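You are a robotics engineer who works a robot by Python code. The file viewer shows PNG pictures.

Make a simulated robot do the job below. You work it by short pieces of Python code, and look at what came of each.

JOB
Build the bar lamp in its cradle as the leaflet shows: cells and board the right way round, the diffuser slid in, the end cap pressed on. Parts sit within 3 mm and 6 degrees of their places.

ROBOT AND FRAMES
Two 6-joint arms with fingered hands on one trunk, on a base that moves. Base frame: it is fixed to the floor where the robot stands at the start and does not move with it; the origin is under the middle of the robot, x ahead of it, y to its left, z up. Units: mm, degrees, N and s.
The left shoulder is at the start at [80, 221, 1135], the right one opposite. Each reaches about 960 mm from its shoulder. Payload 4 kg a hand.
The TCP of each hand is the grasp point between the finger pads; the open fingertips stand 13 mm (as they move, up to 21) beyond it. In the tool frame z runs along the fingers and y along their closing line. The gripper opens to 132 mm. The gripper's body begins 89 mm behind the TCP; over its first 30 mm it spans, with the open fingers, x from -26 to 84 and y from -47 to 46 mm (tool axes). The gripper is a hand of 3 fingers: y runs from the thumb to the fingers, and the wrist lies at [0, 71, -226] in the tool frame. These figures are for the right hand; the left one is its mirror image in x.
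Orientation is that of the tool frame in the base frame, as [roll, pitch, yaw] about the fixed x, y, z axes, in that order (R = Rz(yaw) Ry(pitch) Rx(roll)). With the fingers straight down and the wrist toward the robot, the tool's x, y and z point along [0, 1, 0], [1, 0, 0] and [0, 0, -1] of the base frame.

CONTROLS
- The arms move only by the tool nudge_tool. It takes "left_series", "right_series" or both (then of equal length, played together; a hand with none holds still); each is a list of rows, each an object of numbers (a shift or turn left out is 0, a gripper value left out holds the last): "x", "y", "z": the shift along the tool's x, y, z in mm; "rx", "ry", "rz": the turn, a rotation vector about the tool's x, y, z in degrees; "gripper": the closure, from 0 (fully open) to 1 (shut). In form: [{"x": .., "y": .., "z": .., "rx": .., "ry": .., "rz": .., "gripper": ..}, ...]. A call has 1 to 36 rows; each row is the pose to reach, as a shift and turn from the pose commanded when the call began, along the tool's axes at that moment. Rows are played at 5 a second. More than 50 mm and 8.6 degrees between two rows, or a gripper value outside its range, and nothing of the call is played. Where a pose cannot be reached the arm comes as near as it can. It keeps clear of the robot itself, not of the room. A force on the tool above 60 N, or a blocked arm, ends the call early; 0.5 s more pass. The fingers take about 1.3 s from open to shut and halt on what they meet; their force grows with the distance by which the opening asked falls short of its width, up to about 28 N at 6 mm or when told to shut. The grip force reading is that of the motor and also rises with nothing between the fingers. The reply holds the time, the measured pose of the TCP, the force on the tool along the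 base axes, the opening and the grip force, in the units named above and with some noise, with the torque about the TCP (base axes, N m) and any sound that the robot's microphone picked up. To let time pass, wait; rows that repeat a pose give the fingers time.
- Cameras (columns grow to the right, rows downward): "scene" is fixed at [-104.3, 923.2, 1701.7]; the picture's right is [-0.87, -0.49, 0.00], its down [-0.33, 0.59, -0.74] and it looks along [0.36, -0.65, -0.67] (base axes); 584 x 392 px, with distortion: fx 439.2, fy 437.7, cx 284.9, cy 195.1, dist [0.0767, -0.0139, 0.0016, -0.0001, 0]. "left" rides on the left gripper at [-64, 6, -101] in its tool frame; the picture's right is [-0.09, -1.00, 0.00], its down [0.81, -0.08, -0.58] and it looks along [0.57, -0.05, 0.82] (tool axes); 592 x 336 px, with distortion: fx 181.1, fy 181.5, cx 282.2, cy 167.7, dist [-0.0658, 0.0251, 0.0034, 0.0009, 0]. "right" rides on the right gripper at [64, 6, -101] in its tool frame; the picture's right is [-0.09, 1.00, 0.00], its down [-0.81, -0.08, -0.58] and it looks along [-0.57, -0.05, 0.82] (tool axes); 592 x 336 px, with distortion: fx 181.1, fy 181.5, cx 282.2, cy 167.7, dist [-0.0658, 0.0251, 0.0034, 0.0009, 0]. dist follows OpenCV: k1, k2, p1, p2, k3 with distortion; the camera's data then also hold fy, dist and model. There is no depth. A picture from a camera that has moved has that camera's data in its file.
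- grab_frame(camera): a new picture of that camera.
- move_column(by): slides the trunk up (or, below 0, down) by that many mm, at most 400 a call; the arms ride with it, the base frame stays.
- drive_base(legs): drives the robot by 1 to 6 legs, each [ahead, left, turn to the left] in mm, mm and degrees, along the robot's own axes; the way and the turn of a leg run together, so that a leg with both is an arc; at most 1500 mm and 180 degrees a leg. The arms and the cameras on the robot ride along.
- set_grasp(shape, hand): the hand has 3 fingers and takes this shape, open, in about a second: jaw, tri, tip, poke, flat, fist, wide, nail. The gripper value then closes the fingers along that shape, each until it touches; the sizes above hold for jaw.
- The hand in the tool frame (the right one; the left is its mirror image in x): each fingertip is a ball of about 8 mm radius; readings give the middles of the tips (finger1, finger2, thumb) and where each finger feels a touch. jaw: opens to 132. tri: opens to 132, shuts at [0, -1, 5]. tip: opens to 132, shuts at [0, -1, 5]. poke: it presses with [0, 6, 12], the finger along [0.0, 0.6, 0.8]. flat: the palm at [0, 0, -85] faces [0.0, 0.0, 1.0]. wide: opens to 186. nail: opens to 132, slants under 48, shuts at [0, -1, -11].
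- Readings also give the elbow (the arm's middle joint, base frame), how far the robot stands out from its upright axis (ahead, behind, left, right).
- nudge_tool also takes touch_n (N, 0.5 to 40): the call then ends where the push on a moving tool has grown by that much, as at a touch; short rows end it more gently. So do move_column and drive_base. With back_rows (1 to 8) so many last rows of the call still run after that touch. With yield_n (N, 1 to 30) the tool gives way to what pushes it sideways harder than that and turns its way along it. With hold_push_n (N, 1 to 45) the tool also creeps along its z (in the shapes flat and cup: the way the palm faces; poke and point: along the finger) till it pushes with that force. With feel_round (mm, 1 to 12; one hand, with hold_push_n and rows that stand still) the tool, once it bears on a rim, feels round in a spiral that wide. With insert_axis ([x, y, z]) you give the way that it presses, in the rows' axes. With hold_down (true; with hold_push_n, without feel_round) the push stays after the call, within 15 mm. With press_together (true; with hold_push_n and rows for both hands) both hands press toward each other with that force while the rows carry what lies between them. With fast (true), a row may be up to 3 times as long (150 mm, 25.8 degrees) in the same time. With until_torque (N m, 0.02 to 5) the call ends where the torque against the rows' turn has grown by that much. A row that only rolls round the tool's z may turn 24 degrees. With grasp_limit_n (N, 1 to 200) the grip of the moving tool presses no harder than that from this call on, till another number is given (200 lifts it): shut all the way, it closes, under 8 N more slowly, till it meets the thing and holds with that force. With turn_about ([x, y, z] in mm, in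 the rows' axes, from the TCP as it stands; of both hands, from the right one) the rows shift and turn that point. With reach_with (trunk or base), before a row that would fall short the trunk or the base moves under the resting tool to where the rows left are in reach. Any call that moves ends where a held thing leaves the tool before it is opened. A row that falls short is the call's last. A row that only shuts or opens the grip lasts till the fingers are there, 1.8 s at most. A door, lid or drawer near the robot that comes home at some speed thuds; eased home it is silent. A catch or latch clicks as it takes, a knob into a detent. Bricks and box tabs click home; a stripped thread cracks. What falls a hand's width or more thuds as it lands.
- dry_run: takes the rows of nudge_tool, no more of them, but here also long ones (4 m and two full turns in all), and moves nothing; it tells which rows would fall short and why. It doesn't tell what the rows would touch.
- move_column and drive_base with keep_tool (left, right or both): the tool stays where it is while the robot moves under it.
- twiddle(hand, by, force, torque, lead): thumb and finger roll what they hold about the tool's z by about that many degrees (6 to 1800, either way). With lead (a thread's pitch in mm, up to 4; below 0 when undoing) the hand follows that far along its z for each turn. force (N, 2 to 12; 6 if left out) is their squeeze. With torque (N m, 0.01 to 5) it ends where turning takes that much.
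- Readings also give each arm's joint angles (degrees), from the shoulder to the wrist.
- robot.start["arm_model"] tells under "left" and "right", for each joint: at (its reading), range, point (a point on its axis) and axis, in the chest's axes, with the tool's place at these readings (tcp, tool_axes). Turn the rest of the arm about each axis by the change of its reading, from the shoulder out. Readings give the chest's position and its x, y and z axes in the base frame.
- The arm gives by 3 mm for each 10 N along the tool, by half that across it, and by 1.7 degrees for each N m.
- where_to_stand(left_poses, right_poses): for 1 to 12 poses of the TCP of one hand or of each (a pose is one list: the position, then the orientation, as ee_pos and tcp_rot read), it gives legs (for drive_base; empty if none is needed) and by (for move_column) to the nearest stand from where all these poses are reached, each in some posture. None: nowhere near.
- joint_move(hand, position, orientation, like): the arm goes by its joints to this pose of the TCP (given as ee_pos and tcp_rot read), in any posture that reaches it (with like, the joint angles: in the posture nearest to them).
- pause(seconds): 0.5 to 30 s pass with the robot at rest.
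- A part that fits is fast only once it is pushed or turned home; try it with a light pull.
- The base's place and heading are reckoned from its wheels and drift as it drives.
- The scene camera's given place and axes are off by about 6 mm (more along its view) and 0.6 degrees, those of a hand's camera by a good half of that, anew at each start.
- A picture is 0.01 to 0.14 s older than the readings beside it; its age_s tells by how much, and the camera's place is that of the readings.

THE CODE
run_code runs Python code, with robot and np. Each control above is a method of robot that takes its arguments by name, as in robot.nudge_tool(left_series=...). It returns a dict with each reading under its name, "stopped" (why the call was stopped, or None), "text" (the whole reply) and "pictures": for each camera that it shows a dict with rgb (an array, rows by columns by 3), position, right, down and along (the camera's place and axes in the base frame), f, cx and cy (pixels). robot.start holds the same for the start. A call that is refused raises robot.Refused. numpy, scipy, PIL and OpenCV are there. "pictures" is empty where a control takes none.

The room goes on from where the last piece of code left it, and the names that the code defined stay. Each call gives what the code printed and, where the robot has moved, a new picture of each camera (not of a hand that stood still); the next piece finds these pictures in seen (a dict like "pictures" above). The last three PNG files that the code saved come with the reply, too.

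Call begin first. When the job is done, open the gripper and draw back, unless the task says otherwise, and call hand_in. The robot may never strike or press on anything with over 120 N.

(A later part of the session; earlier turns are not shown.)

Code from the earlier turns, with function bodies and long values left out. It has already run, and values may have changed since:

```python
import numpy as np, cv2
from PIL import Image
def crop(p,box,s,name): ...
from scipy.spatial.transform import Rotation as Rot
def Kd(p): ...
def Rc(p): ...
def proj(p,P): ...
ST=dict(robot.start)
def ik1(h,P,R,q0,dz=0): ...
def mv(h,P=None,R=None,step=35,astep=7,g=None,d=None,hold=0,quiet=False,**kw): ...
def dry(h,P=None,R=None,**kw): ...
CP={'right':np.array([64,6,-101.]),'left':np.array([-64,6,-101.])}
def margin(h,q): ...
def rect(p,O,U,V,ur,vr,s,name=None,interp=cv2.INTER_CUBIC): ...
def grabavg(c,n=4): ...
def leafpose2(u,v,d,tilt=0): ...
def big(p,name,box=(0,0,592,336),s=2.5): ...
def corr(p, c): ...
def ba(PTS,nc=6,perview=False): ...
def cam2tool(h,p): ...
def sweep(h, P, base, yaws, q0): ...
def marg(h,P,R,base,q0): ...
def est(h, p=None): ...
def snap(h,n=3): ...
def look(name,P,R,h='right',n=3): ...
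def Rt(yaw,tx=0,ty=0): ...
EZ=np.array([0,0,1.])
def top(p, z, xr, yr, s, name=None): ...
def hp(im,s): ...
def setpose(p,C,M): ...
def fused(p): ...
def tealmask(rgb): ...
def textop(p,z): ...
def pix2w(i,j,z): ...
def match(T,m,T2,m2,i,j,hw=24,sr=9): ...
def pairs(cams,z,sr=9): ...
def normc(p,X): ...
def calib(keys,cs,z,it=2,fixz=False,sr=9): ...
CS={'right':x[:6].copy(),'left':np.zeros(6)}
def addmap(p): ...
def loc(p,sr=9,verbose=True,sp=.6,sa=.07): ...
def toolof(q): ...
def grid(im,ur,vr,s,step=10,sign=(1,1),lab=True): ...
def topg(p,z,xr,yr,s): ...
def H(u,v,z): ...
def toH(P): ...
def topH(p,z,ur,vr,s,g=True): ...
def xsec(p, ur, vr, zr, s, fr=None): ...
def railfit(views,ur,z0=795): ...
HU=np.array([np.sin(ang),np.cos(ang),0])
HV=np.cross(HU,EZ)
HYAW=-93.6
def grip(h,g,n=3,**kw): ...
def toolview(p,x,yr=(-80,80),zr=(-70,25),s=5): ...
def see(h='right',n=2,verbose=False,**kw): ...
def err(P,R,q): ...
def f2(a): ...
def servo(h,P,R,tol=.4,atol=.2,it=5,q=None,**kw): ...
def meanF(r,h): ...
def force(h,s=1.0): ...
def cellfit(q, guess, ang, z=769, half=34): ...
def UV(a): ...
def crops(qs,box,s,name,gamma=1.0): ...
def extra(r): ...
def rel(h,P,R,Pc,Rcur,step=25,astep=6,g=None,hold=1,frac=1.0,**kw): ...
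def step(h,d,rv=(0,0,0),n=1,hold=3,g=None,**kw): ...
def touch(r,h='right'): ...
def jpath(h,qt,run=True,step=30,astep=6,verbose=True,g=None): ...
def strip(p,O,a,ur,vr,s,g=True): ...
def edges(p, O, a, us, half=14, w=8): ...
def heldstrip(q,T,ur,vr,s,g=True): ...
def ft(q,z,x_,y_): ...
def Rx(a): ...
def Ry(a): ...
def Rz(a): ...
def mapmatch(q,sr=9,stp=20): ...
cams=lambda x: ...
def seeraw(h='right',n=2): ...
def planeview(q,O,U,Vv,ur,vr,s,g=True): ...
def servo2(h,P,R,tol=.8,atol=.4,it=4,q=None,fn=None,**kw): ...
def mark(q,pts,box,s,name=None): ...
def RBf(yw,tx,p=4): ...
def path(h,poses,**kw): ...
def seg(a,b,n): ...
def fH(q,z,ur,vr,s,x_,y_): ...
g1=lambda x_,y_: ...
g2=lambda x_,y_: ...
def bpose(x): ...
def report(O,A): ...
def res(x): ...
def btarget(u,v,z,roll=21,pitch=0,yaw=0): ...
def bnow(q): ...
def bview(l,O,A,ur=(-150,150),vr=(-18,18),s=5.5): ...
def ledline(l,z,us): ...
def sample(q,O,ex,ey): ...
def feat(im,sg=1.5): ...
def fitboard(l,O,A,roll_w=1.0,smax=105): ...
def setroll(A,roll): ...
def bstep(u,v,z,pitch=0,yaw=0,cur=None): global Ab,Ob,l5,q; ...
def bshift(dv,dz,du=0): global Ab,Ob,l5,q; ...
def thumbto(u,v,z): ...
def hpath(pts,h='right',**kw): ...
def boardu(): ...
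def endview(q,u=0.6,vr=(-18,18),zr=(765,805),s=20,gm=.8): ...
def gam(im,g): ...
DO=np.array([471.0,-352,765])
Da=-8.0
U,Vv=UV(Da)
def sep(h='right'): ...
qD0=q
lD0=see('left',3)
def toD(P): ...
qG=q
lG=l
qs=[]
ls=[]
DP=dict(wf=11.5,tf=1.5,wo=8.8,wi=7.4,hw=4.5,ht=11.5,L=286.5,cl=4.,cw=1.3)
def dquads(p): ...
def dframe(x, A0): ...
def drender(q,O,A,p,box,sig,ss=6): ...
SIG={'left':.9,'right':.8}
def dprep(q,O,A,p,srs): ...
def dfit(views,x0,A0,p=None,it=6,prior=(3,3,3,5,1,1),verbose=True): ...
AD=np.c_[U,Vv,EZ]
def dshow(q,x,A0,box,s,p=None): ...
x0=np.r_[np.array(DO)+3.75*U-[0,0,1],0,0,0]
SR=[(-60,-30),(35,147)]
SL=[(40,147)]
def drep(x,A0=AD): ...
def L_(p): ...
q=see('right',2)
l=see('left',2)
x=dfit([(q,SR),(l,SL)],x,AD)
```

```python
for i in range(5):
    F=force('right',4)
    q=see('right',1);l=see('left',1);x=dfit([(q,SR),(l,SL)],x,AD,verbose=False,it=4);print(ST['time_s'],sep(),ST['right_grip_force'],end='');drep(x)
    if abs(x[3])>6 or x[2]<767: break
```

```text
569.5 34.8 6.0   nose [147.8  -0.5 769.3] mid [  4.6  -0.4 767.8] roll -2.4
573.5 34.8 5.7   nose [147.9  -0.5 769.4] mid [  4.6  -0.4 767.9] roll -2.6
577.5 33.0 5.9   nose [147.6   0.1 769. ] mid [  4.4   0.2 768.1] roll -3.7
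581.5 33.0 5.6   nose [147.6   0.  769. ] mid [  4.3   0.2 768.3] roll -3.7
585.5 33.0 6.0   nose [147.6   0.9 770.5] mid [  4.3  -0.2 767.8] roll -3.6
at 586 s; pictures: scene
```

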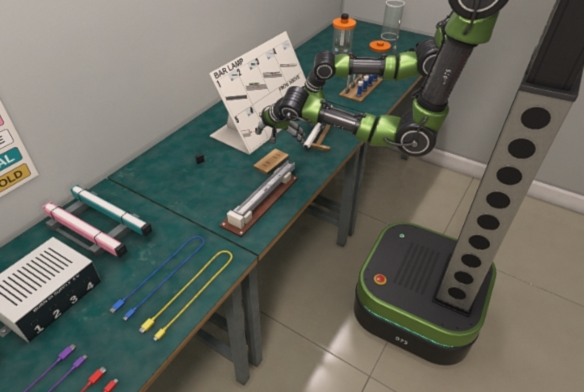

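```python
step('right',[0,0,-5],n=3,hold=2)
print(force('right',.5))
grip('right',0.8,n=3)
step('right',[0,0,40],n=3,hold=1)
q=see('right',2);l=see('left',2);xR=dfit([(q,[(-60,147)]),(l,SL)],x0,AD);drep(xR)
# left camera candidates for watching the groove mouth
ql=np.array(ST['left_joint angles'])
M=H(0,0,791)
for yaw,ty in [(-74,30),(-60,30),(-45,30),(-30,30),(-10,30),(0,40),(-90,0)]:
    R=Rt(yaw,0,ty)
    for name,P in [('a',M+[0,0,45])]:
        qq,e=ik1('left',P,R,ql);print(yaw,ty,qq.round(),round(e,1),round(margin('left',qq)),'cam',toH(P+R@CP['left']).round())
```

```text
[-0.5 -0.2  0.9]
0.8 open 24.8 force 0.0 [[12.1, 20.7, 6.4], [-11.8, 21.6, 4.8], [0.3, -23.6, 4.8]]  ['left_mean force: [0.0, -0.02, -0.03]', 'right_mean force: [0.13, 0.01, 0.38]', "right joints allow a turn about the tool's z of: [110.0, 0.0]"]
   it 5 rms 0.114 1818
   nose [147.4   0.3 764.3] mid [  4.2  -0.7 762.9] roll 0.2
-74 30 [  17.   -7.    0.  105.   24.  -58. -172.] 13.1 0 cam [ 98. -41. 891.]
-60 30 [  15.  -10.    0.  108.   15.  -51. -159.] 0.0 13 cam [ 85. -64. 891.]
-45 30 [  10.  -13.    0.  110.   -4.  -49. -132.] 0.0 37 cam [ 66. -83. 891.]
-30 30 [   3.  -14.    0.  111.  -24.  -54. -105.] 0.0 36 cam [ 42. -98. 891.]
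-10 30 [ -6. -13.   0. 110. -41. -70. -78.] 0.0 37 cam [   6. -106.  891.]
0 40 [-10. -15.   0. 108. -50. -70. -57.] 0.0 39 cam [ -13. -113.  872.]
-90 0 [  -1.   -5.    0.  107.   -8.  -62. -172.] 26.4 0 cam [ 63. -10. 937.]
at 590 s; pictures: scene, right
```

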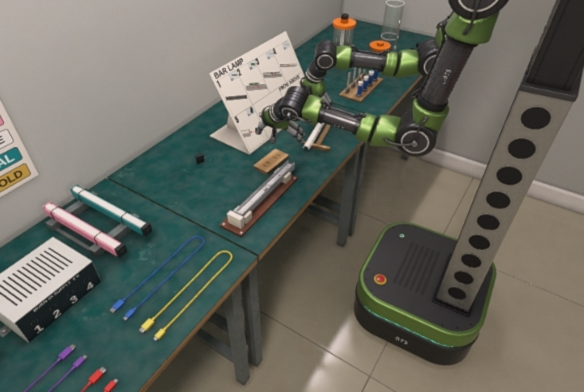

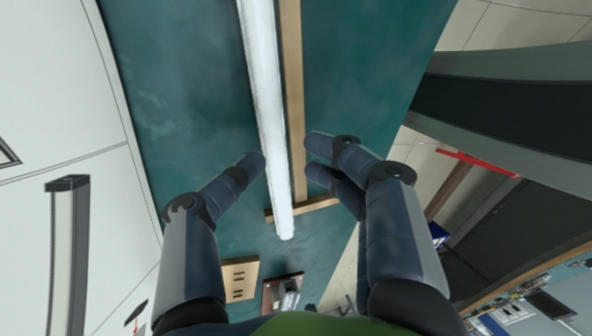

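```python
for ty in (50,58):
    R=Rt(-3.6,0,ty);C=H(-20,-72,818);P=C-R@CP['left']
    qq,e=ik1('left',P,R,[-10,-15,0,108,-50,-70,-57]);print(ty,toH(P).round(),qq.round(),round(e,1),round(margin('left',qq)))
    for t in [(-84,47,-89),(-84,-47,-119),(0,0,13),(0,71,-226)]: print('   ',t,toH(P+R@np.array(t)).round(),(P+R@np.array(t)).round())
    print('   mouth px dir',np.degrees(np.arctan2((R.T@(M-C))[0],(R.T@(M-C))[2])))
RL=Rt(-3.6,0,56);PL=H(-20,-72,818)-RL@CP['left']
dry('left',PL+[-10,30,70],RL)
```

```text
50 [-14.  47. 802.] [-11. -12.   0.  95. -59. -56. -41.] 0.0 52
    (-84, 47, -89) [-61. -76. 795.] [ 363. -138.  795.]
    (-84, -47, -119) [ 33. -99. 814.] [346. -43. 814.]
    (0, 0, 13) [-14.  56. 794.] [ 497. -100.  794.]
    (0, 71, -226) [ -85. -127.  947.] [ 310. -159.  947.]
   mouth px dir 19.443954780416536
58 [-14.  48. 819.] [-11. -14.   0.  95. -66. -52. -30.] 0.0 52
    (-84, 47, -89) [-61. -72. 795.] [ 366. -138.  795.]
    (-84, -47, -119) [ 33. -98. 811.] [346. -43. 811.]
    (0, 0, 13) [-14.  59. 812.] [ 500. -100.  812.]
    (0, 71, -226) [ -85. -144.  939.] [ 293. -158.  939.]
   mouth px dir 11.443954780416528
every row is in reach
left fingertips at the last pose, as now bent (base frame): [[472.0, -144.0, 872.0], [485.0, -144.0, 892.0], [487.0, 5.0, 882.0]]
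at 590 s; pictures: scene
```

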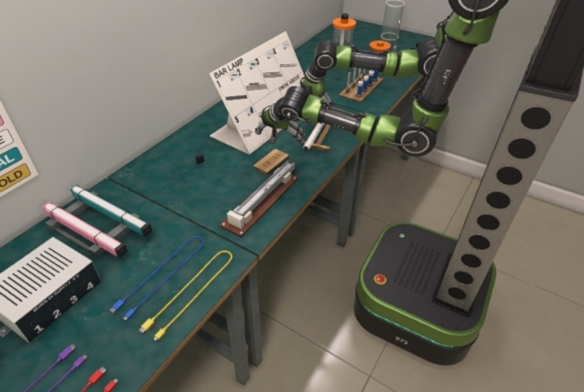

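```python
mv('left',[500,-90,890],Rt(-50,0,35),g=0.9)
mv('left',PL+[0,0,50],RL)
l1=see('left',3,True)
mv('left',PL,RL,step=15,touch_n=4)
p=snap('left',4)
try:
    l2=loc(p,verbose=True)
except Exception as ex:
    print('loc fail',ex);l2=corr(fused(p),CS['left'])
l2['tool']=toolof(l2);print(toH(l2['position']),toH(l2['tool'][0]))
px=proj(l2,M)[0];print(px)
pts=[H(.6,v,z) for v in(-12,12) for z in(790,792.9)]+[H(.6,v,z) for v in(-13.4,13.4) for z in(770,794.7)]
mark(l2,pts,(int(px[0]-50),int(px[1]-65),int(px[0]+50),int(px[1]+35)),10,'/tmp/a.png')
Image.fromarray(l2['rgb'][::-1,::-1]).resize((1184,672),Image.BICUBIC).save('/tmp/b.png')
```

```text
left pos [500.8, -89.7, 890.4] rot [180.0, -35.1, -49.7] F [-0.1, 0.3, -0.1] T [0.02, -0.04, 0.03] open 52.3 grip 0.1 q [10.8, -4.8, 0.0, 109.7, 4.8, -53.8, -138.4] 
   > left joints allow a turn about the tool's z of: [20.0, -90.0]
left pos [486.3, -98.7, 863.9] rot [179.8, -56.0, -3.6] F [0.4, 0.4, -0.2] T [-0.04, 0.01, -0.01] open 12.7 grip 0.1 q [-11.3, -15.3, 0.0, 105.1, -59.5, -56.8, -41.0] 
   > left joints allow a turn about the tool's z of: [60.0, -270.0]
loc: few 0
left pos [491.5, -98.3, 816.0] rot [179.6, -56.0, -3.4] F [0.4, 0.0, -0.1] T [0.01, -0.01, 0.03] open 12.7 grip 0.2 q [-11.0, -13.6, 0.0, 95.5, -64.4, -52.8, -32.6] 
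   > left joints allow a turn about the tool's z of: [70.0, -270.0]
loc: few 0
[-19.8 -66.  820.3] [-13.3  49.6 815.2]
[332.7  88.7]
at 596 s; pictures: scene, left, a.png, b.png
```

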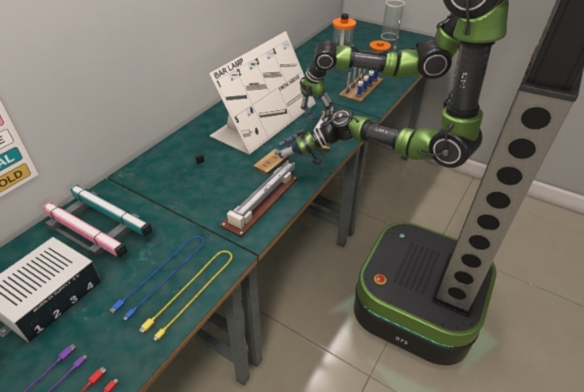

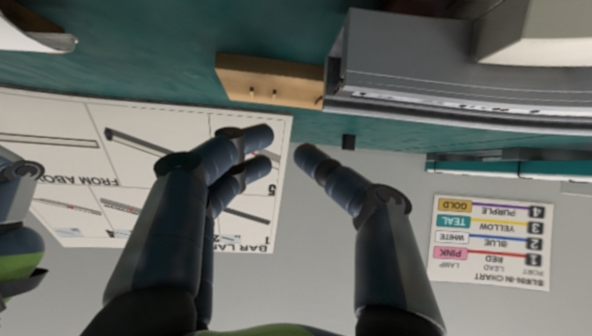

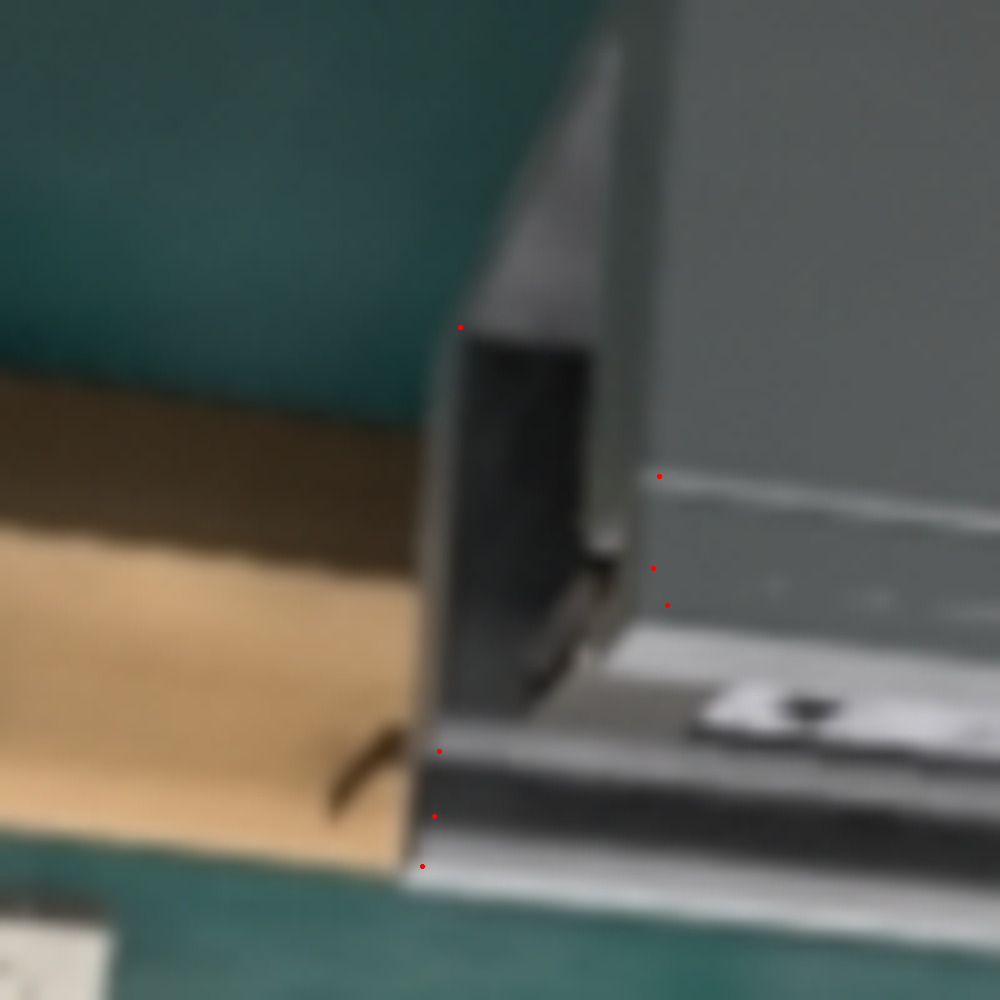

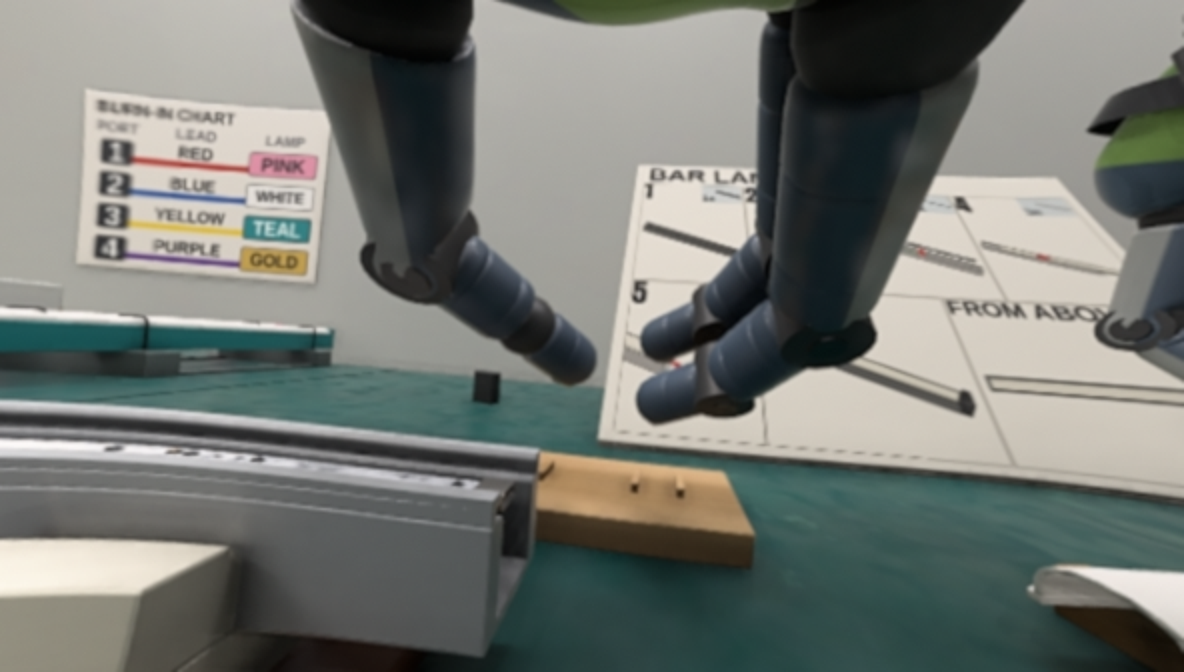

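```python
def shifted(q,d): 
    o=dict(q);o['position']=np.array(q['position'])+d[0]*HU+d[1]*HV+d[2]*EZ;return o
lS=shifted(l2,(0.7,0,-0.65))
def sideview(q,v,ur,zr,s=24,gm=.7):
    im=rect(q,H(0,v,0),-HU,EZ,(-ur[1],-ur[0]),zr,s);return grid(np.clip(255*(im/255.)**gm,0,255).astype(np.uint8),(-ur[1],-ur[0]),zr,s,2,(-1,1))
Image.fromarray(np.hstack([sideview(lS,-13.4,(-10,14),(766,802)),sideview(lS,10.2,(-10,14),(766,802))])).save('/tmp/a.png')
Image.fromarray(endview(lS,.6,(-18,18),(765,801),24,.6)).save('/tmp/b.png')
def prof(q,v,us,zr):
    im=rect(q,H(0,v,0),HU,EZ,us,zr,10).astype(float).mean((1,2))[::-1];z=np.linspace(zr[0]+.1,zr[1],len(im));d=np.gradient(im)
    from scipy.signal import find_peaks
    return [(round(z[i],1),round(d[i],1)) for i in find_peaks(np.abs(d),height=.7)[0]]
for v in (-13.4,-10.2,8.65,10.2,12,13.4): print(v,[(float(a),float(b)) for a,b in prof(lS,v,(3,9),(766,800))])
```

```text
-13.4 [(767.7, 2.6), (770.5, 7.8), (789.9, 6.1), (790.6, -6.9), (792.8, 0.9), (793.5, -0.7), (794.7, 11.4), (795.8, 0.7), (796.3, -3.7), (796.9, 4.6), (797.5, -19.7), (798.2, 10.1), (799.3, -13.1)]
-10.2 [(767.5, 7.2), (788.1, 5.9), (788.8, -6.2), (793.1, 11.4), (794.9, -7.1), (795.5, 5.6), (796.2, -15.4), (796.9, 9.4), (798.1, -12.0)]
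8.65 [(772.6, -2.5), (780.1, 0.7), (781.4, -2.6), (782.2, 1.1), (782.4, 1.1), (782.8, 1.1), (783.4, 1.2), (783.9, 1.6), (784.3, 2.1), (784.8, 2.1), (785.3, 2.5), (785.7, 2.0), (786.5, -2.5), (787.7, 0.8), (788.2, 0.8), (789.5, 4.9), (790.9, -9.3), (793.9, 8.2), (794.2, 8.1), (795.4, 4.7), (796.5, -12.0), (797.6, 1.3)]
10.2 [(771.7, -3.0), (779.4, 0.8), (780.6, -2.6), (781.5, 1.1), (782.0, 1.1), (782.6, 1.1), (783.1, 1.1), (783.7, 1.2), (784.2, 1.7), (784.6, 2.5), (785.0, 2.1), (785.9, -1.8), (786.2, -1.2), (787.1, 0.9), (787.6, 0.9), (788.6, 5.0), (790.3, -9.1), (793.4, 8.2), (794.8, 4.8), (796.0, -11.8), (797.2, 1.3)]
12 [(770.6, -3.4), (778.4, 0.7), (779.7, -2.5), (780.6, 1.1), (781.2, 1.0), (781.7, 1.2), (783.8, 2.1), (784.2, 1.9), (785.1, -1.0), (786.3, 0.9), (786.9, 0.9), (787.9, 5.2), (789.6, -8.8), (792.8, 8.0), (794.3, 4.7), (795.5, -11.6), (796.6, 1.2)]
13.4 [(769.6, -3.8), (779.0, -1.9), (780.0, 1.1), (780.5, 0.9), (781.0, 1.0), (781.4, 1.0), (783.2, 1.6), (783.6, 1.5), (785.7, 0.9), (787.4, 5.2), (789.1, -8.6), (792.4, 7.9), (793.8, 4.8), (795.1, -11.3), (796.3, 1.2)]
at 596 s; pictures: a.png, b.png
```

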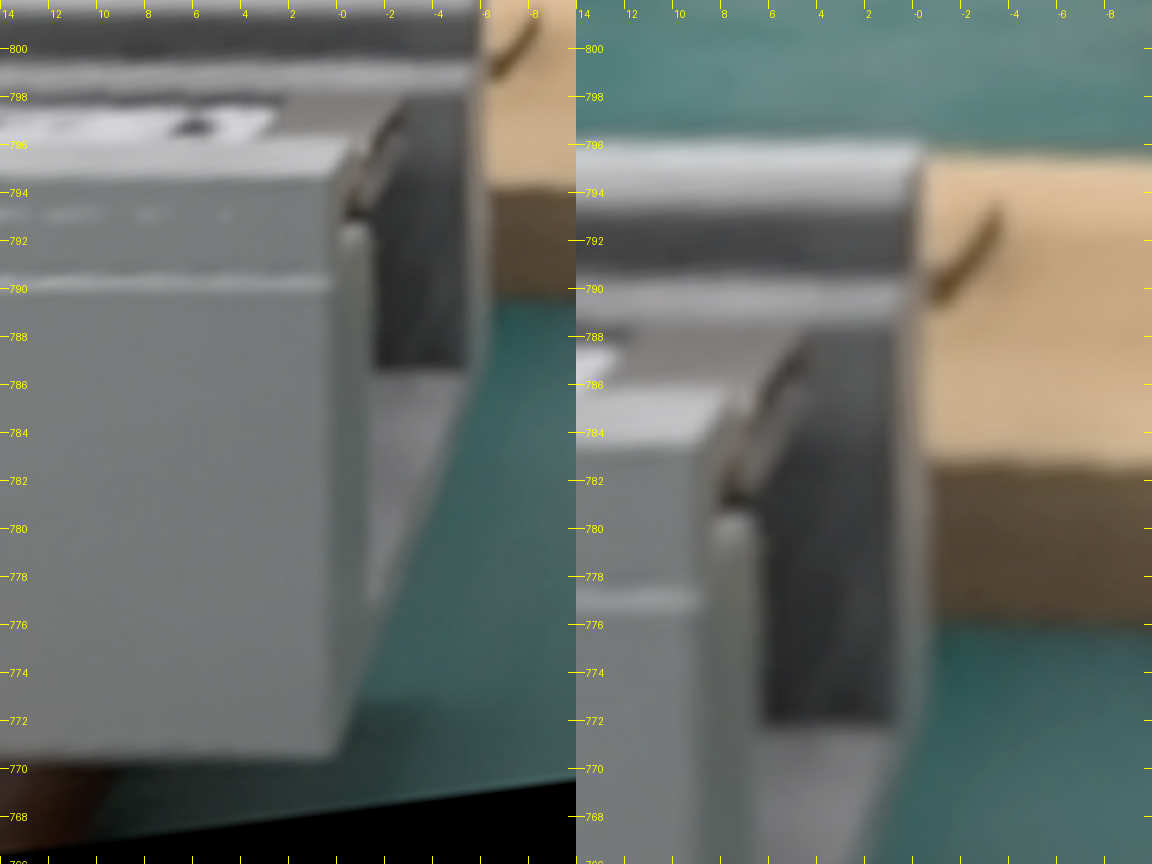

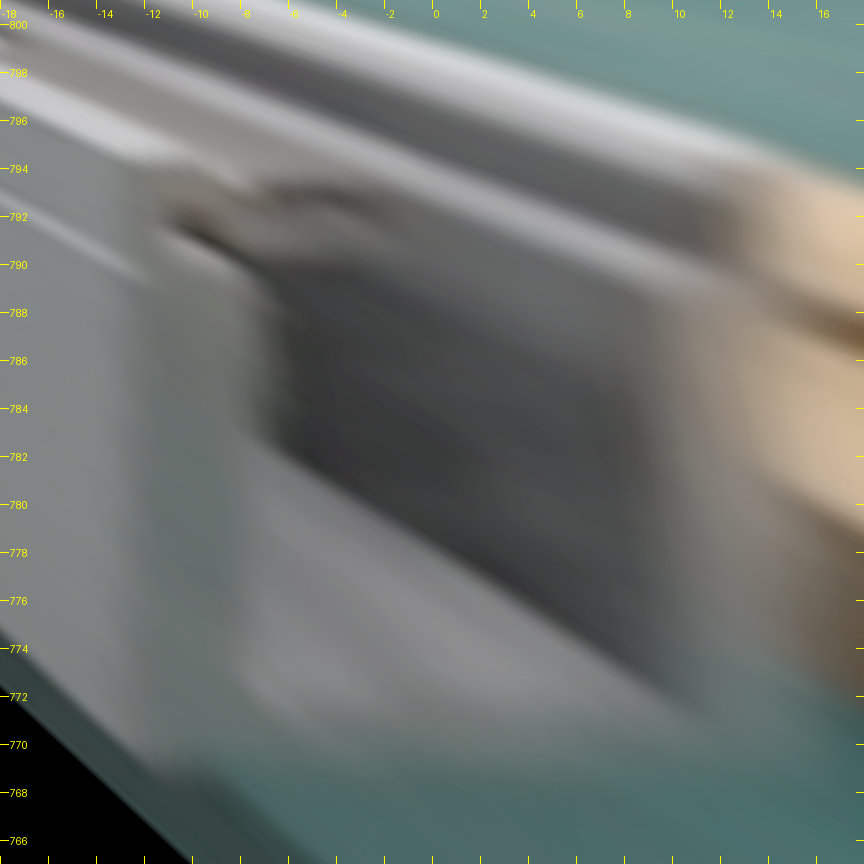

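```python
RI=Rt(HYAW,-16)
mv('right',H(-215,3,812),RI,step=20,astep=3)
q=see('right',1);rel('right',H(-205,3,800),RI,*q['tool'])
AH=np.c_[HU,HV,EZ]
def hrep(q,R0=RI):
    P,R=q['tool'];a=AH.T@np.degrees(Rot.from_matrix(R@R0.T).as_rotvec())
    print('  tool',toH(P).round(2),'rot uvz',a.round(2),'virt nose',toH(P-143*R[:,0]).round(2),ST['right_joint angles'])
q=see('right',1);hrep(q)
for i in range(7):
    step('right',8*HU,n=1,hold=1);q=see('right',1);hrep(q)
```

```text
right pos [431.0, -296.7, 811.5] rot [164.0, 0.1, -93.5] F [0.1, -0.9, -0.5] T [-0.02, 0.0, -0.02] open 24.8 grip 0.1 q [-31.4, 14.3, 0.0, 82.2, -13.8, -76.8, -144.3] 
   > right joints allow a turn about the tool's z of: [80.0, -20.0]
  tool [-204.7    2.8  800. ] rot uvz [0.  0.  0.2] virt nose [-61.7   2.3 800.1] [-32.6, 15.2, 0.0, 79.2, -14.3, -75.1, -142.7]
  tool [-196.7    2.5  801. ] rot uvz [-0.2  0.1  0.2] virt nose [-53.7   2.1 801.4] [-33.4, 16.0, 0.0, 78.3, -14.5, -75.1, -141.9]
  tool [-189.7    3.3  801. ] rot uvz [0.  0.1 0.2] virt nose [-46.6   2.8 801.2] [-34.0, 16.8, 0.0, 77.2, -14.8, -74.9, -141.2]
  tool [-181.2    4.1  801. ] rot uvz [0.  0.2 0.1] virt nose [-38.2   3.8 801.4] [-34.7, 17.7, 0.0, 75.9, -15.0, -74.7, -140.3]
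  tool [-174.     3.1  799.9] rot uvz [0.  0.1 0.2] virt nose [-31.    2.7 800.2] [-35.4, 18.4, 0.0, 74.7, -15.3, -74.4, -139.5]
  tool [-166.4    2.5  800.3] rot uvz [0.1 0.1 0.1] virt nose [-23.4   2.2 800.7] [-36.1, 19.1, 0.0, 73.6, -15.6, -74.3, -138.7]
  tool [-158.5    1.9  799.8] rot uvz [-0.   0.2  0.1] virt nose [-15.5   1.6 800.2] [-36.9, 19.9, 0.0, 72.5, -15.8, -74.1, -137.8]
  tool [-150.5    1.7  799.7] rot uvz [0.1 0.1 0.1] virt nose [ -7.5   1.5 800. ] [-37.6, 20.8, 0.0, 71.1, -16.1, -73.9, -137.0]
at 603 s; pictures: scene, right
```

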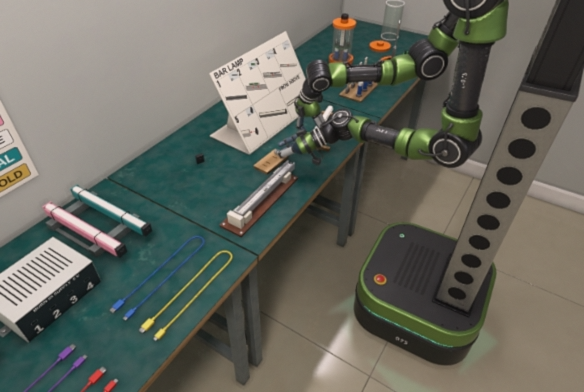

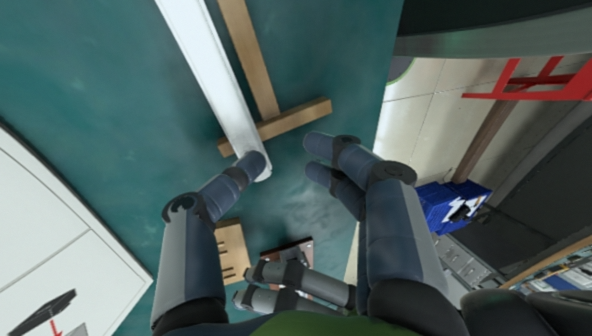

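```python
mv('right',H(-200,15,815),Rt(-90,-17))
def Dpt(s,v,z): return np.array(DO)*[1,1,0]+s*U+v*Vv+z*EZ
RD3=Rt(-82.4,-17);G4=Dpt(4.2,-0.5+3.1,771.2)
mv('right',G4+[0,0,25],RD3,g=0.8)
q=see('right',2,True);xR=dfit([(q,[(-70,147)])],x0,AD,prior=(3,3,.2,.3,.1,1));drep(xR)
vc=toD(xR[:3])[1];G4=Dpt(4.2,vc+3.1,771.2);RD3=Rt(-82+xR[5]*np.sign(np.linalg.det(AD)),-17);print(xR[3:],np.linalg.det(AD))
q=servo('right',G4+[0,0,12],RD3,tol=.8,atol=.4,it=2,q=q)
r=rel('right',G4,RD3,*q['tool'],step=5,touch_n=3)
q=see('right',2);print(err(G4,RD3,q),force('right',.5),ST['right_fingertips'])
P,R=q['tool'];print([toD(P+R@t) for t in np.array(ST['right_fingertips'])])
```

```text
right pos [444.8, -284.3, 814.3] rot [162.9, 0.2, -90.0] F [-0.6, -0.4, 0.1] T [0.04, -0.01, -0.01] open 24.8 grip 0.0 q [-31.6, 17.8, 0.0, 77.7, -12.0, -75.8, -147.6] 
   > right joints allow a turn about the tool's z of: [110.0, -20.0]
right pos [473.1, -346.4, 795.5] rot [162.9, -0.3, -82.6] F [-0.9, 0.2, 0.5] T [-0.01, 0.02, 0.01] open 24.8 grip 0.0 q [-23.8, 17.4, 0.0, 75.3, -7.0, -70.8, -162.7] 
   > right joints allow a turn about the tool's z of: [110.0, 0.0]
loc n 24 med 0.14 dpos [1.05, 0.53, -0.23] drot [-0.03, -0.04, 0.02]
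   it 5 rms 0.101 1514
   nose [148.2   0.4 764. ] mid [  5.   -0.3 763.8] roll 0.2
[ 0.2 -0.1  0.3] -1.0
  err [-1.36, -1.05, -12.47] [0.24, 0.06, 0.26] F [-0.9, 0.2, 0.5]
  err [-0.26, -0.19, -0.71] [-0.31, 0.11, -0.17] F [-0.6, -0.5, -0.4]
(array([-0.2, -0.8, -0.8]), array([ 0.3, -0.1, -0.2])) [-0.5  0.2 -0.2] [[12.1, 20.7, 6.4], [-11.8, 21.6, 4.8], [0.3, -23.6, 4.8]]
[array([ -7.1, -18.6, 772. ]), array([ 16.8, -19. , 773.7]), array([  4.6,  24.2, 760.4])]
at 607 s; pictures: scene, right
```

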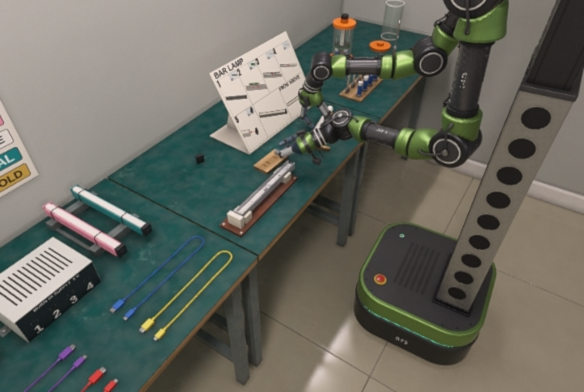

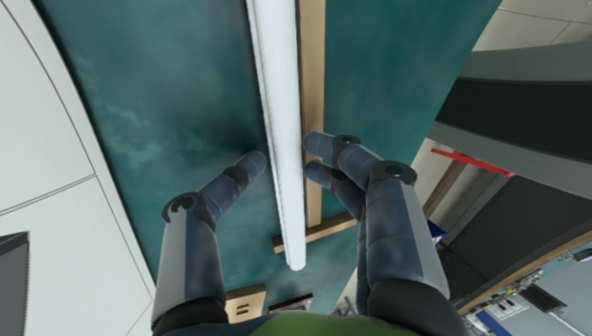

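```python
step('right',[0,0,-0.7],n=1,hold=1)
q=see('right',2);print(err(G4,RD3,q))
if abs(err(G4,RD3,q)[0][2])<.7:
    r=grip('right',0.878,n=5,grasp_limit_n=8)
    q=see('right',2,True);print(toD(q['tool'][0]),force('right',.5),sep())
    P,R=q['tool'];print([toD(P+R@t) for t in np.array(ST['right_fingertips'])],[toD(P+R@np.array(t)) for t in ST['right_touch'] if t])
    x=dfit([(q,SR)],xR,AD,prior=(3,3,.2,.3,.1,1));drep(x);qG=q
```

```text
(array([-0.2, -0.9, -0.6]), array([ 0.3, -0.1, -0.2]))
0.878 open 21.1 force 8.0 [[11.7, 17.7, 4.2], [-11.6, 17.4, 4.5], [0.3, -16.9, 3.2]]  ['left_mean force: [-0.06, 0.01, -0.16]', 'right_mean force: [0.15, 0.24, 0.7]', 'right_touch: [[10.9, 10.4, 5.7], [-11.2, 10.8, 6.5], [0.2, -10.3, 5.1]]', "right joints allow a turn about the tool's z of: [100.0, 0.0]"]
loc n 19 med 0.17 dpos [1.26, 0.71, -0.86] drot [-0.03, -0.04, 0.02]
[  4.1   3.5 771.6] [-0.2 -0.2  1.6] 34.3
[array([ -7.5, -14.7, 772.9]), array([ 16.6, -13.9, 772.9]), array([  3.7,  18.7, 763.6])] [array([ -7. ,  -8.6, 768.6]), array([ 15.7,  -8.3, 768.4]), array([  3.9,  11.3, 763.4])]
   it 5 rms 0.109 1034
   nose [146.5   0.3 764.2] mid [  3.3  -0.2 763.8] roll 0.2
at 610 s; pictures: scene, right
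```

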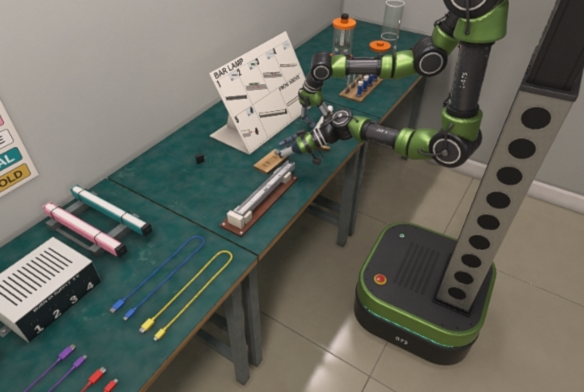

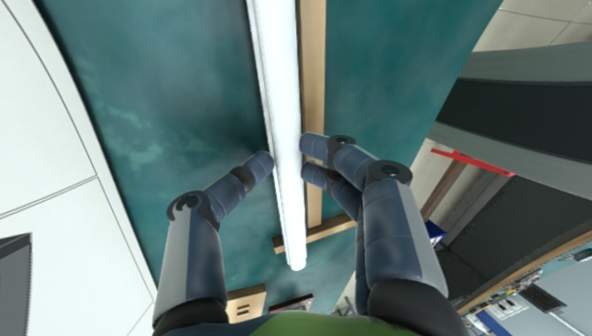

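```python
grip('right',0.81,n=3)
step('right',[0,0,4],n=1,hold=1);q=see('right',1)
G4=Dpt(3.8,2.8,770.2)
r=rel('right',G4,RD3,*q['tool'],step=3)
q=see('right',2);print(err(G4,RD3,q),force('right',.5),ST['right_fingertips'],r.get('right_touch'))
if abs(err(G4,RD3,q)[0][2])<.7:
    r=grip('right',0.878,n=6,grasp_limit_n=5)
    q=see('right',2,True);print(toD(q['tool'][0]),force('right',.5),sep())
    P,R=q['tool'];print([toD(P+R@t) for t in np.array(ST['right_fingertips'])],[toD(P+R@np.array(t)) for t in ST['right_touch'] if t])
    x=dfit([(q,SR)],xR,AD,prior=(3,3,.2,.3,.1,1));drep(x);qG=q
```

```text
0.81 open 24.6 force 0.0 [[12.3, 19.5, 4.9], [-12.5, 19.3, 5.7], [0.0, -18.6, 3.7]]  ['left_mean force: [-0.25, 0.07, 0.2]', 'right_mean force: [-0.43, 0.49, 0.94]', "right joints allow a turn about the tool's z of: [100.0, 0.0]"]
(array([-0.8, -0.1,  0.1]), array([-0.4,  0.1,  0.3])) [-0.   0.8  1.4] [[11.9, 20.3, 4.7], [-11.3, 20.4, 5.8], [0.1, -21.2, 3.8]] [None, None, [3.1, -22.4, 15.0]]
0.878 open 14.8 force 0.0 [[11.5, 16.3, 5.2], [-12.0, 16.0, 5.7], [-0.3, -17.0, 3.9]] stopped in row 5 (right hand): the held thing left the tool; the commanded pose is now the measured one ['left_mean force: [0.26, -0.02, -0.04]', 'right_mean force: [-0.09, 0.15, 0.3]', "right joints allow a turn about the tool's z of: [100.0, 0.0]", 'stopped in row 5 (right hand): the held thing left the tool; the commanded pose is now the measured one']
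loc n 20 med 0.14 dpos [1.94, 0.57, -0.71] drot [-0.02, -0.04, 0.01]
[  3.8   3.7 769.7] [-0.   0.1  0.1] 33.2
[array([ -7.5, -13.6, 769.4]), array([ 16. , -13.2, 769. ]), array([  3.9,  18.8, 761. ])] [array([  0.5,  21.1, 750.1])]
   it 5 rms 0.323 609
   nose [148.2  -6.8 764. ] mid [  5.1  -0.1 763.7] roll 0.2
at 615 s; pictures: scene, right
```

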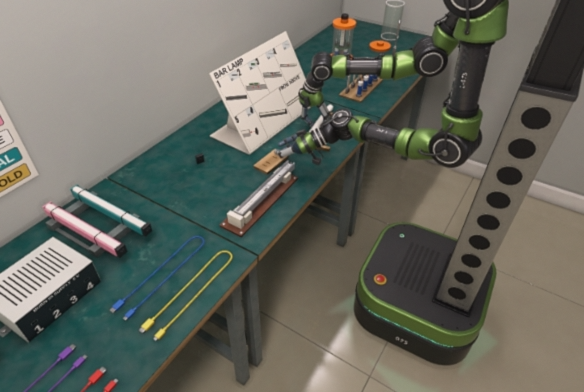

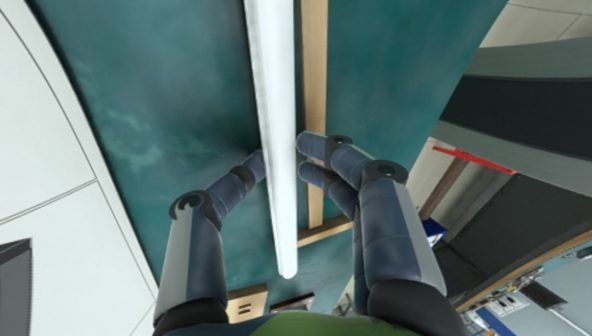

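```python
q=see('right',3);l=snap('left',3)
crops([qG if False else qD0,q],(220,0,380,300),3.5,'/tmp/a.png')
Image.fromarray(l['rgb'][::-1,::-1][150:336,400:592]).resize((960,930),Image.BICUBIC).save('/tmp/b.png')
s=grabavg('scene',3);crop(s,(280,90,360,170),10,'/tmp/c.png')
```

```text
at 615 s; pictures: a.png, b.png, c.png
```

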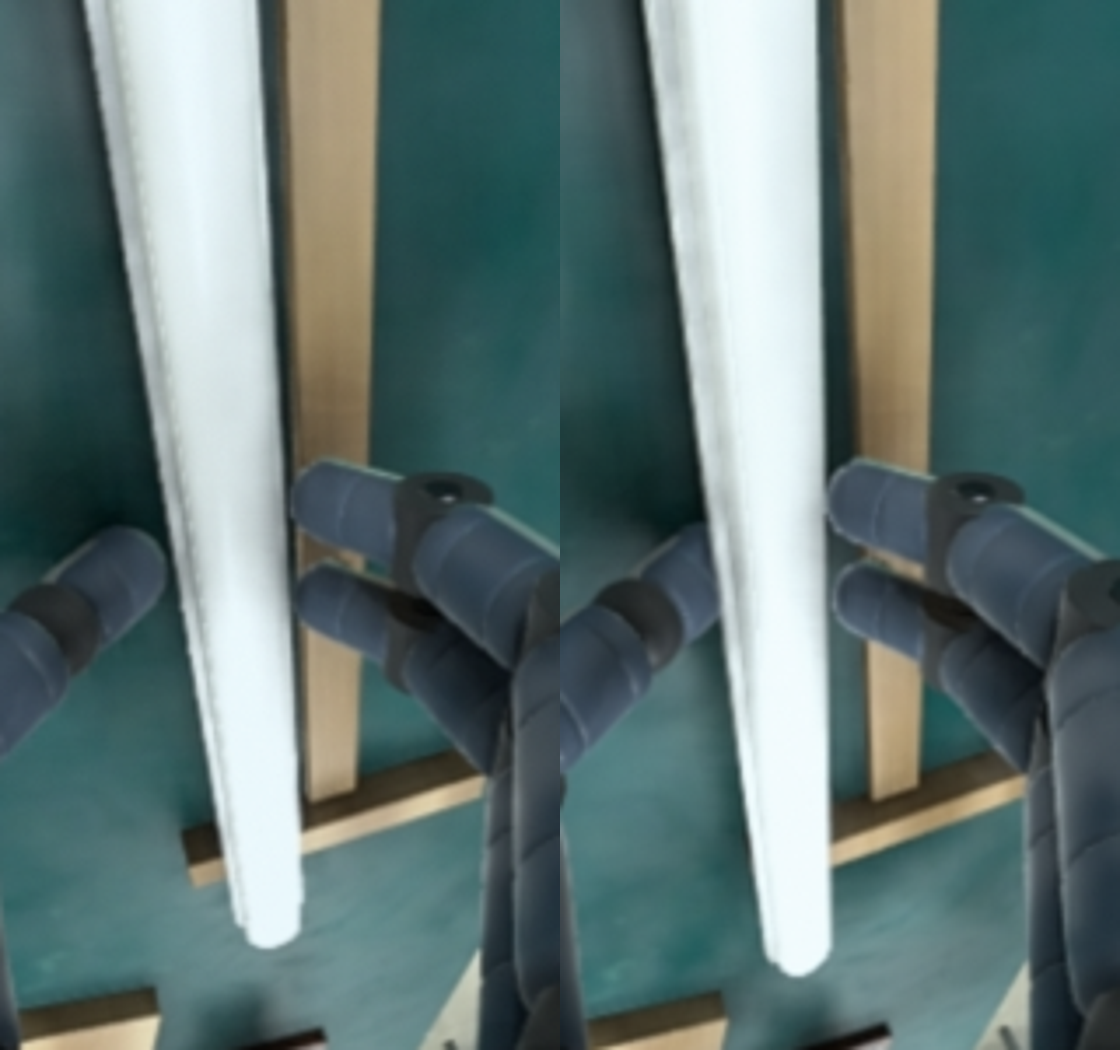

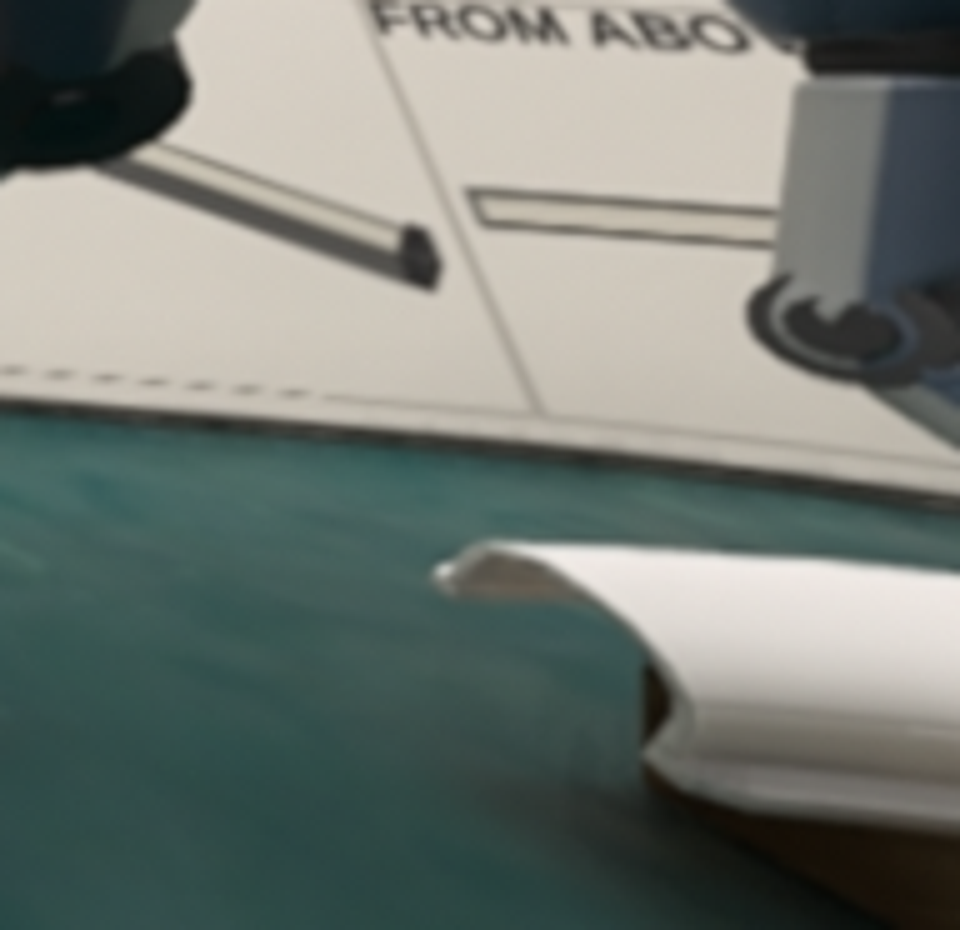

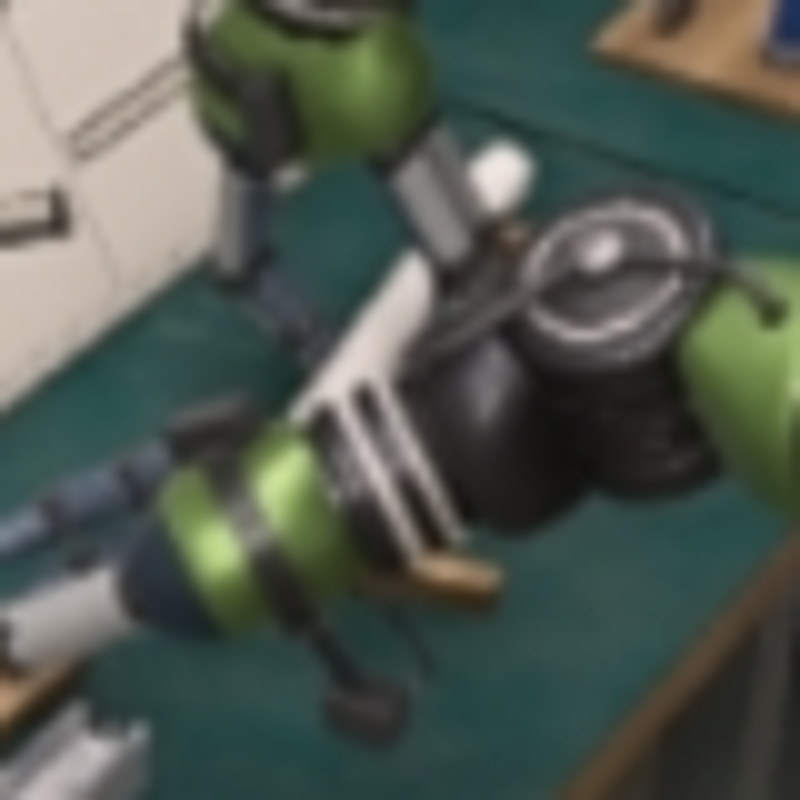

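```python
best=[]
for r0 in (-20,20):
  for yw in (-1,1):
    xx=dfit([(q,SR)],np.r_[Dpt(5,7,767),r0,0,yw],AD,prior=(5,5,3,15,.2,3),it=10);drep(xx);print(xx[3:].round(1))
Image.fromarray(strip(qD0,Dpt(0,0,764),Da,(90,150),(-30,35),12)).save('/tmp/a.png')
Image.fromarray(dshow(q,xx,AD,(230,0,330,300),4)).save('/tmp/b.png')
```

```text
it 9 rms 0.092 982
   nose [156.   13.9 764.2] mid [ 12.9   6.3 764.8] roll -33.7
[-33.7  -0.7   3. ]
   it 9 rms 0.09 1006
   nose [154.2  14.1 765.1] mid [ 11.2   6.6 766.4] roll -36.8
[-36.8  -0.5   3. ]
   it 9 rms 0.067 1060
   nose [146.   14.3 768.5] mid [  2.9   6.4 767.9] roll 10.1
[10.1  0.   3.2]
   it 9 rms 0.066 1049
   nose [147.5  14.3 768. ] mid [  4.5   6.4 767.4] roll 9.5
[9.5 0.  3.2]
at 615 s; pictures: a.png, b.png
```

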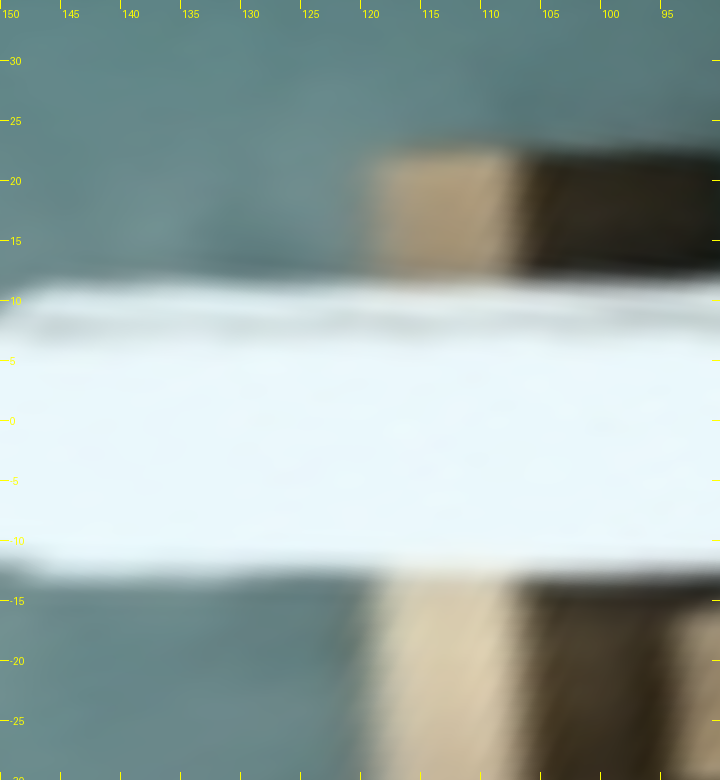

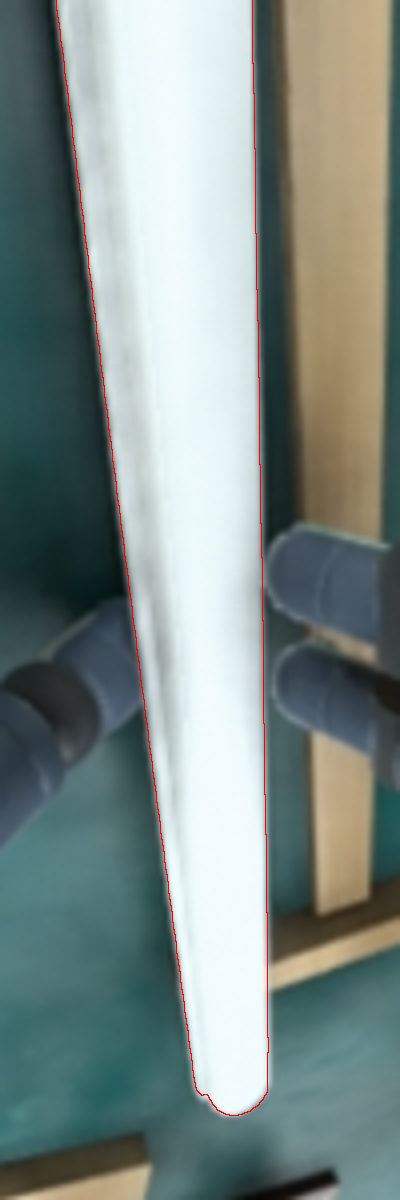

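```python
step('right',-10*Vv+[0,0,.5],n=5,hold=1)
q=see('right',2);print(toD(q['tool'][0]))
xx=dfit([(q,SR)],np.r_[Dpt(4.5,-2,767.5),14,0,3],AD,prior=(2,8,3,15,.2,3),it=12);drep(xx);print(xx[3:].round(1))
Image.fromarray(dshow(q,xx,AD,(230,0,350,300),3)).save('/tmp/b.png')
```

```text
[  3.   -6.8 770. ]
   it 8 rms 0.074 1048
   nose [148.3   8.3 768.4] mid [  5.4  -1.5 767. ] roll 17.0
[17.  0.  4.]
at 617 s; pictures: scene, right, b.png
```

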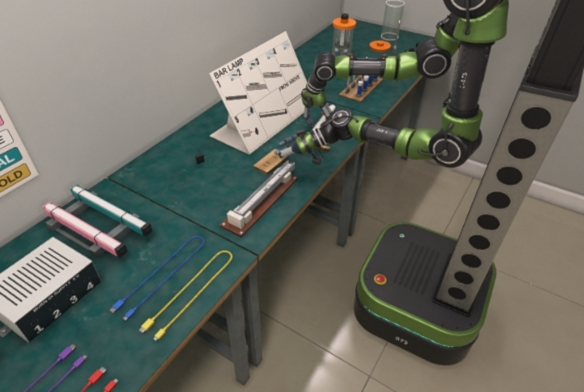

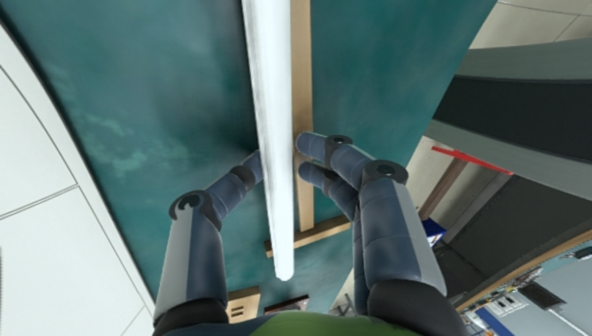

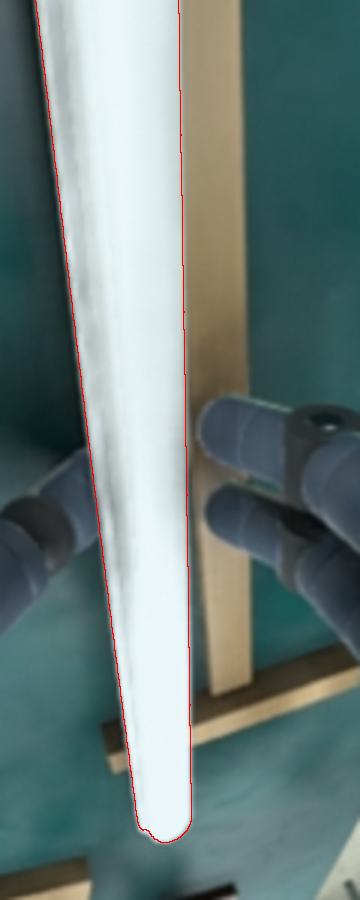

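```python
step('right',-8*Vv+[0,0,2],n=4,hold=1)
q=see('right',1);print(toD(q['tool'][0]))
xx=dfit([(q,SR)],xx+np.r_[-6.5*Vv+[0,0,1],5,0,0],AD,prior=(2,8,3,15,.2,3),it=12);drep(xx);print(xx[3:].round(1))
grip('right',0.72,n=1)
q=see('right',2)
for r0,dv,z in((0,0,764),(20,8,768)):
    x2=dfit([(q,SR)],np.r_[xx[:2],z,r0,0,xx[5]]+np.r_[dv*Vv,0,0,0],AD,prior=(2,8,3,15,.2,3),it=12);drep(x2);print(x2[3:].round(1))
Image.fromarray(dshow(q,x2,AD,(210,0,370,300),3)).save('/tmp/b.png')
```

```text
[  4.  -14.3 772.1]
   it 11 rms 0.084 1038
   nose [149.    6.5 771.2] mid [  6.1  -3.3 768.5] roll 39.4
[39.4  0.3  4.2]
0.72 open 34.5 force 0.0 [[11.4, 26.4, 5.6], [-11.8, 26.2, 6.3], [0.2, -26.7, 3.8]]  ['left_mean force: [0.14, 0.11, -0.4]', 'right_mean force: [0.29, -0.01, -0.06]', "right joints allow a turn about the tool's z of: [110.0, 0.0]"]
   it 11 rms 0.088 1000
   nose [152.7   8.2 766.4] mid [  9.7  -1.2 765.1] roll 10.8
[10.8 -0.2  3.8]
   it 10 rms 0.082 1055
   nose [146.    8.2 769.3] mid [  3.1  -1.3 767.8] roll 15.3
[15.3 -0.1  3.9]
at 619 s; pictures: scene, right, b.png
```

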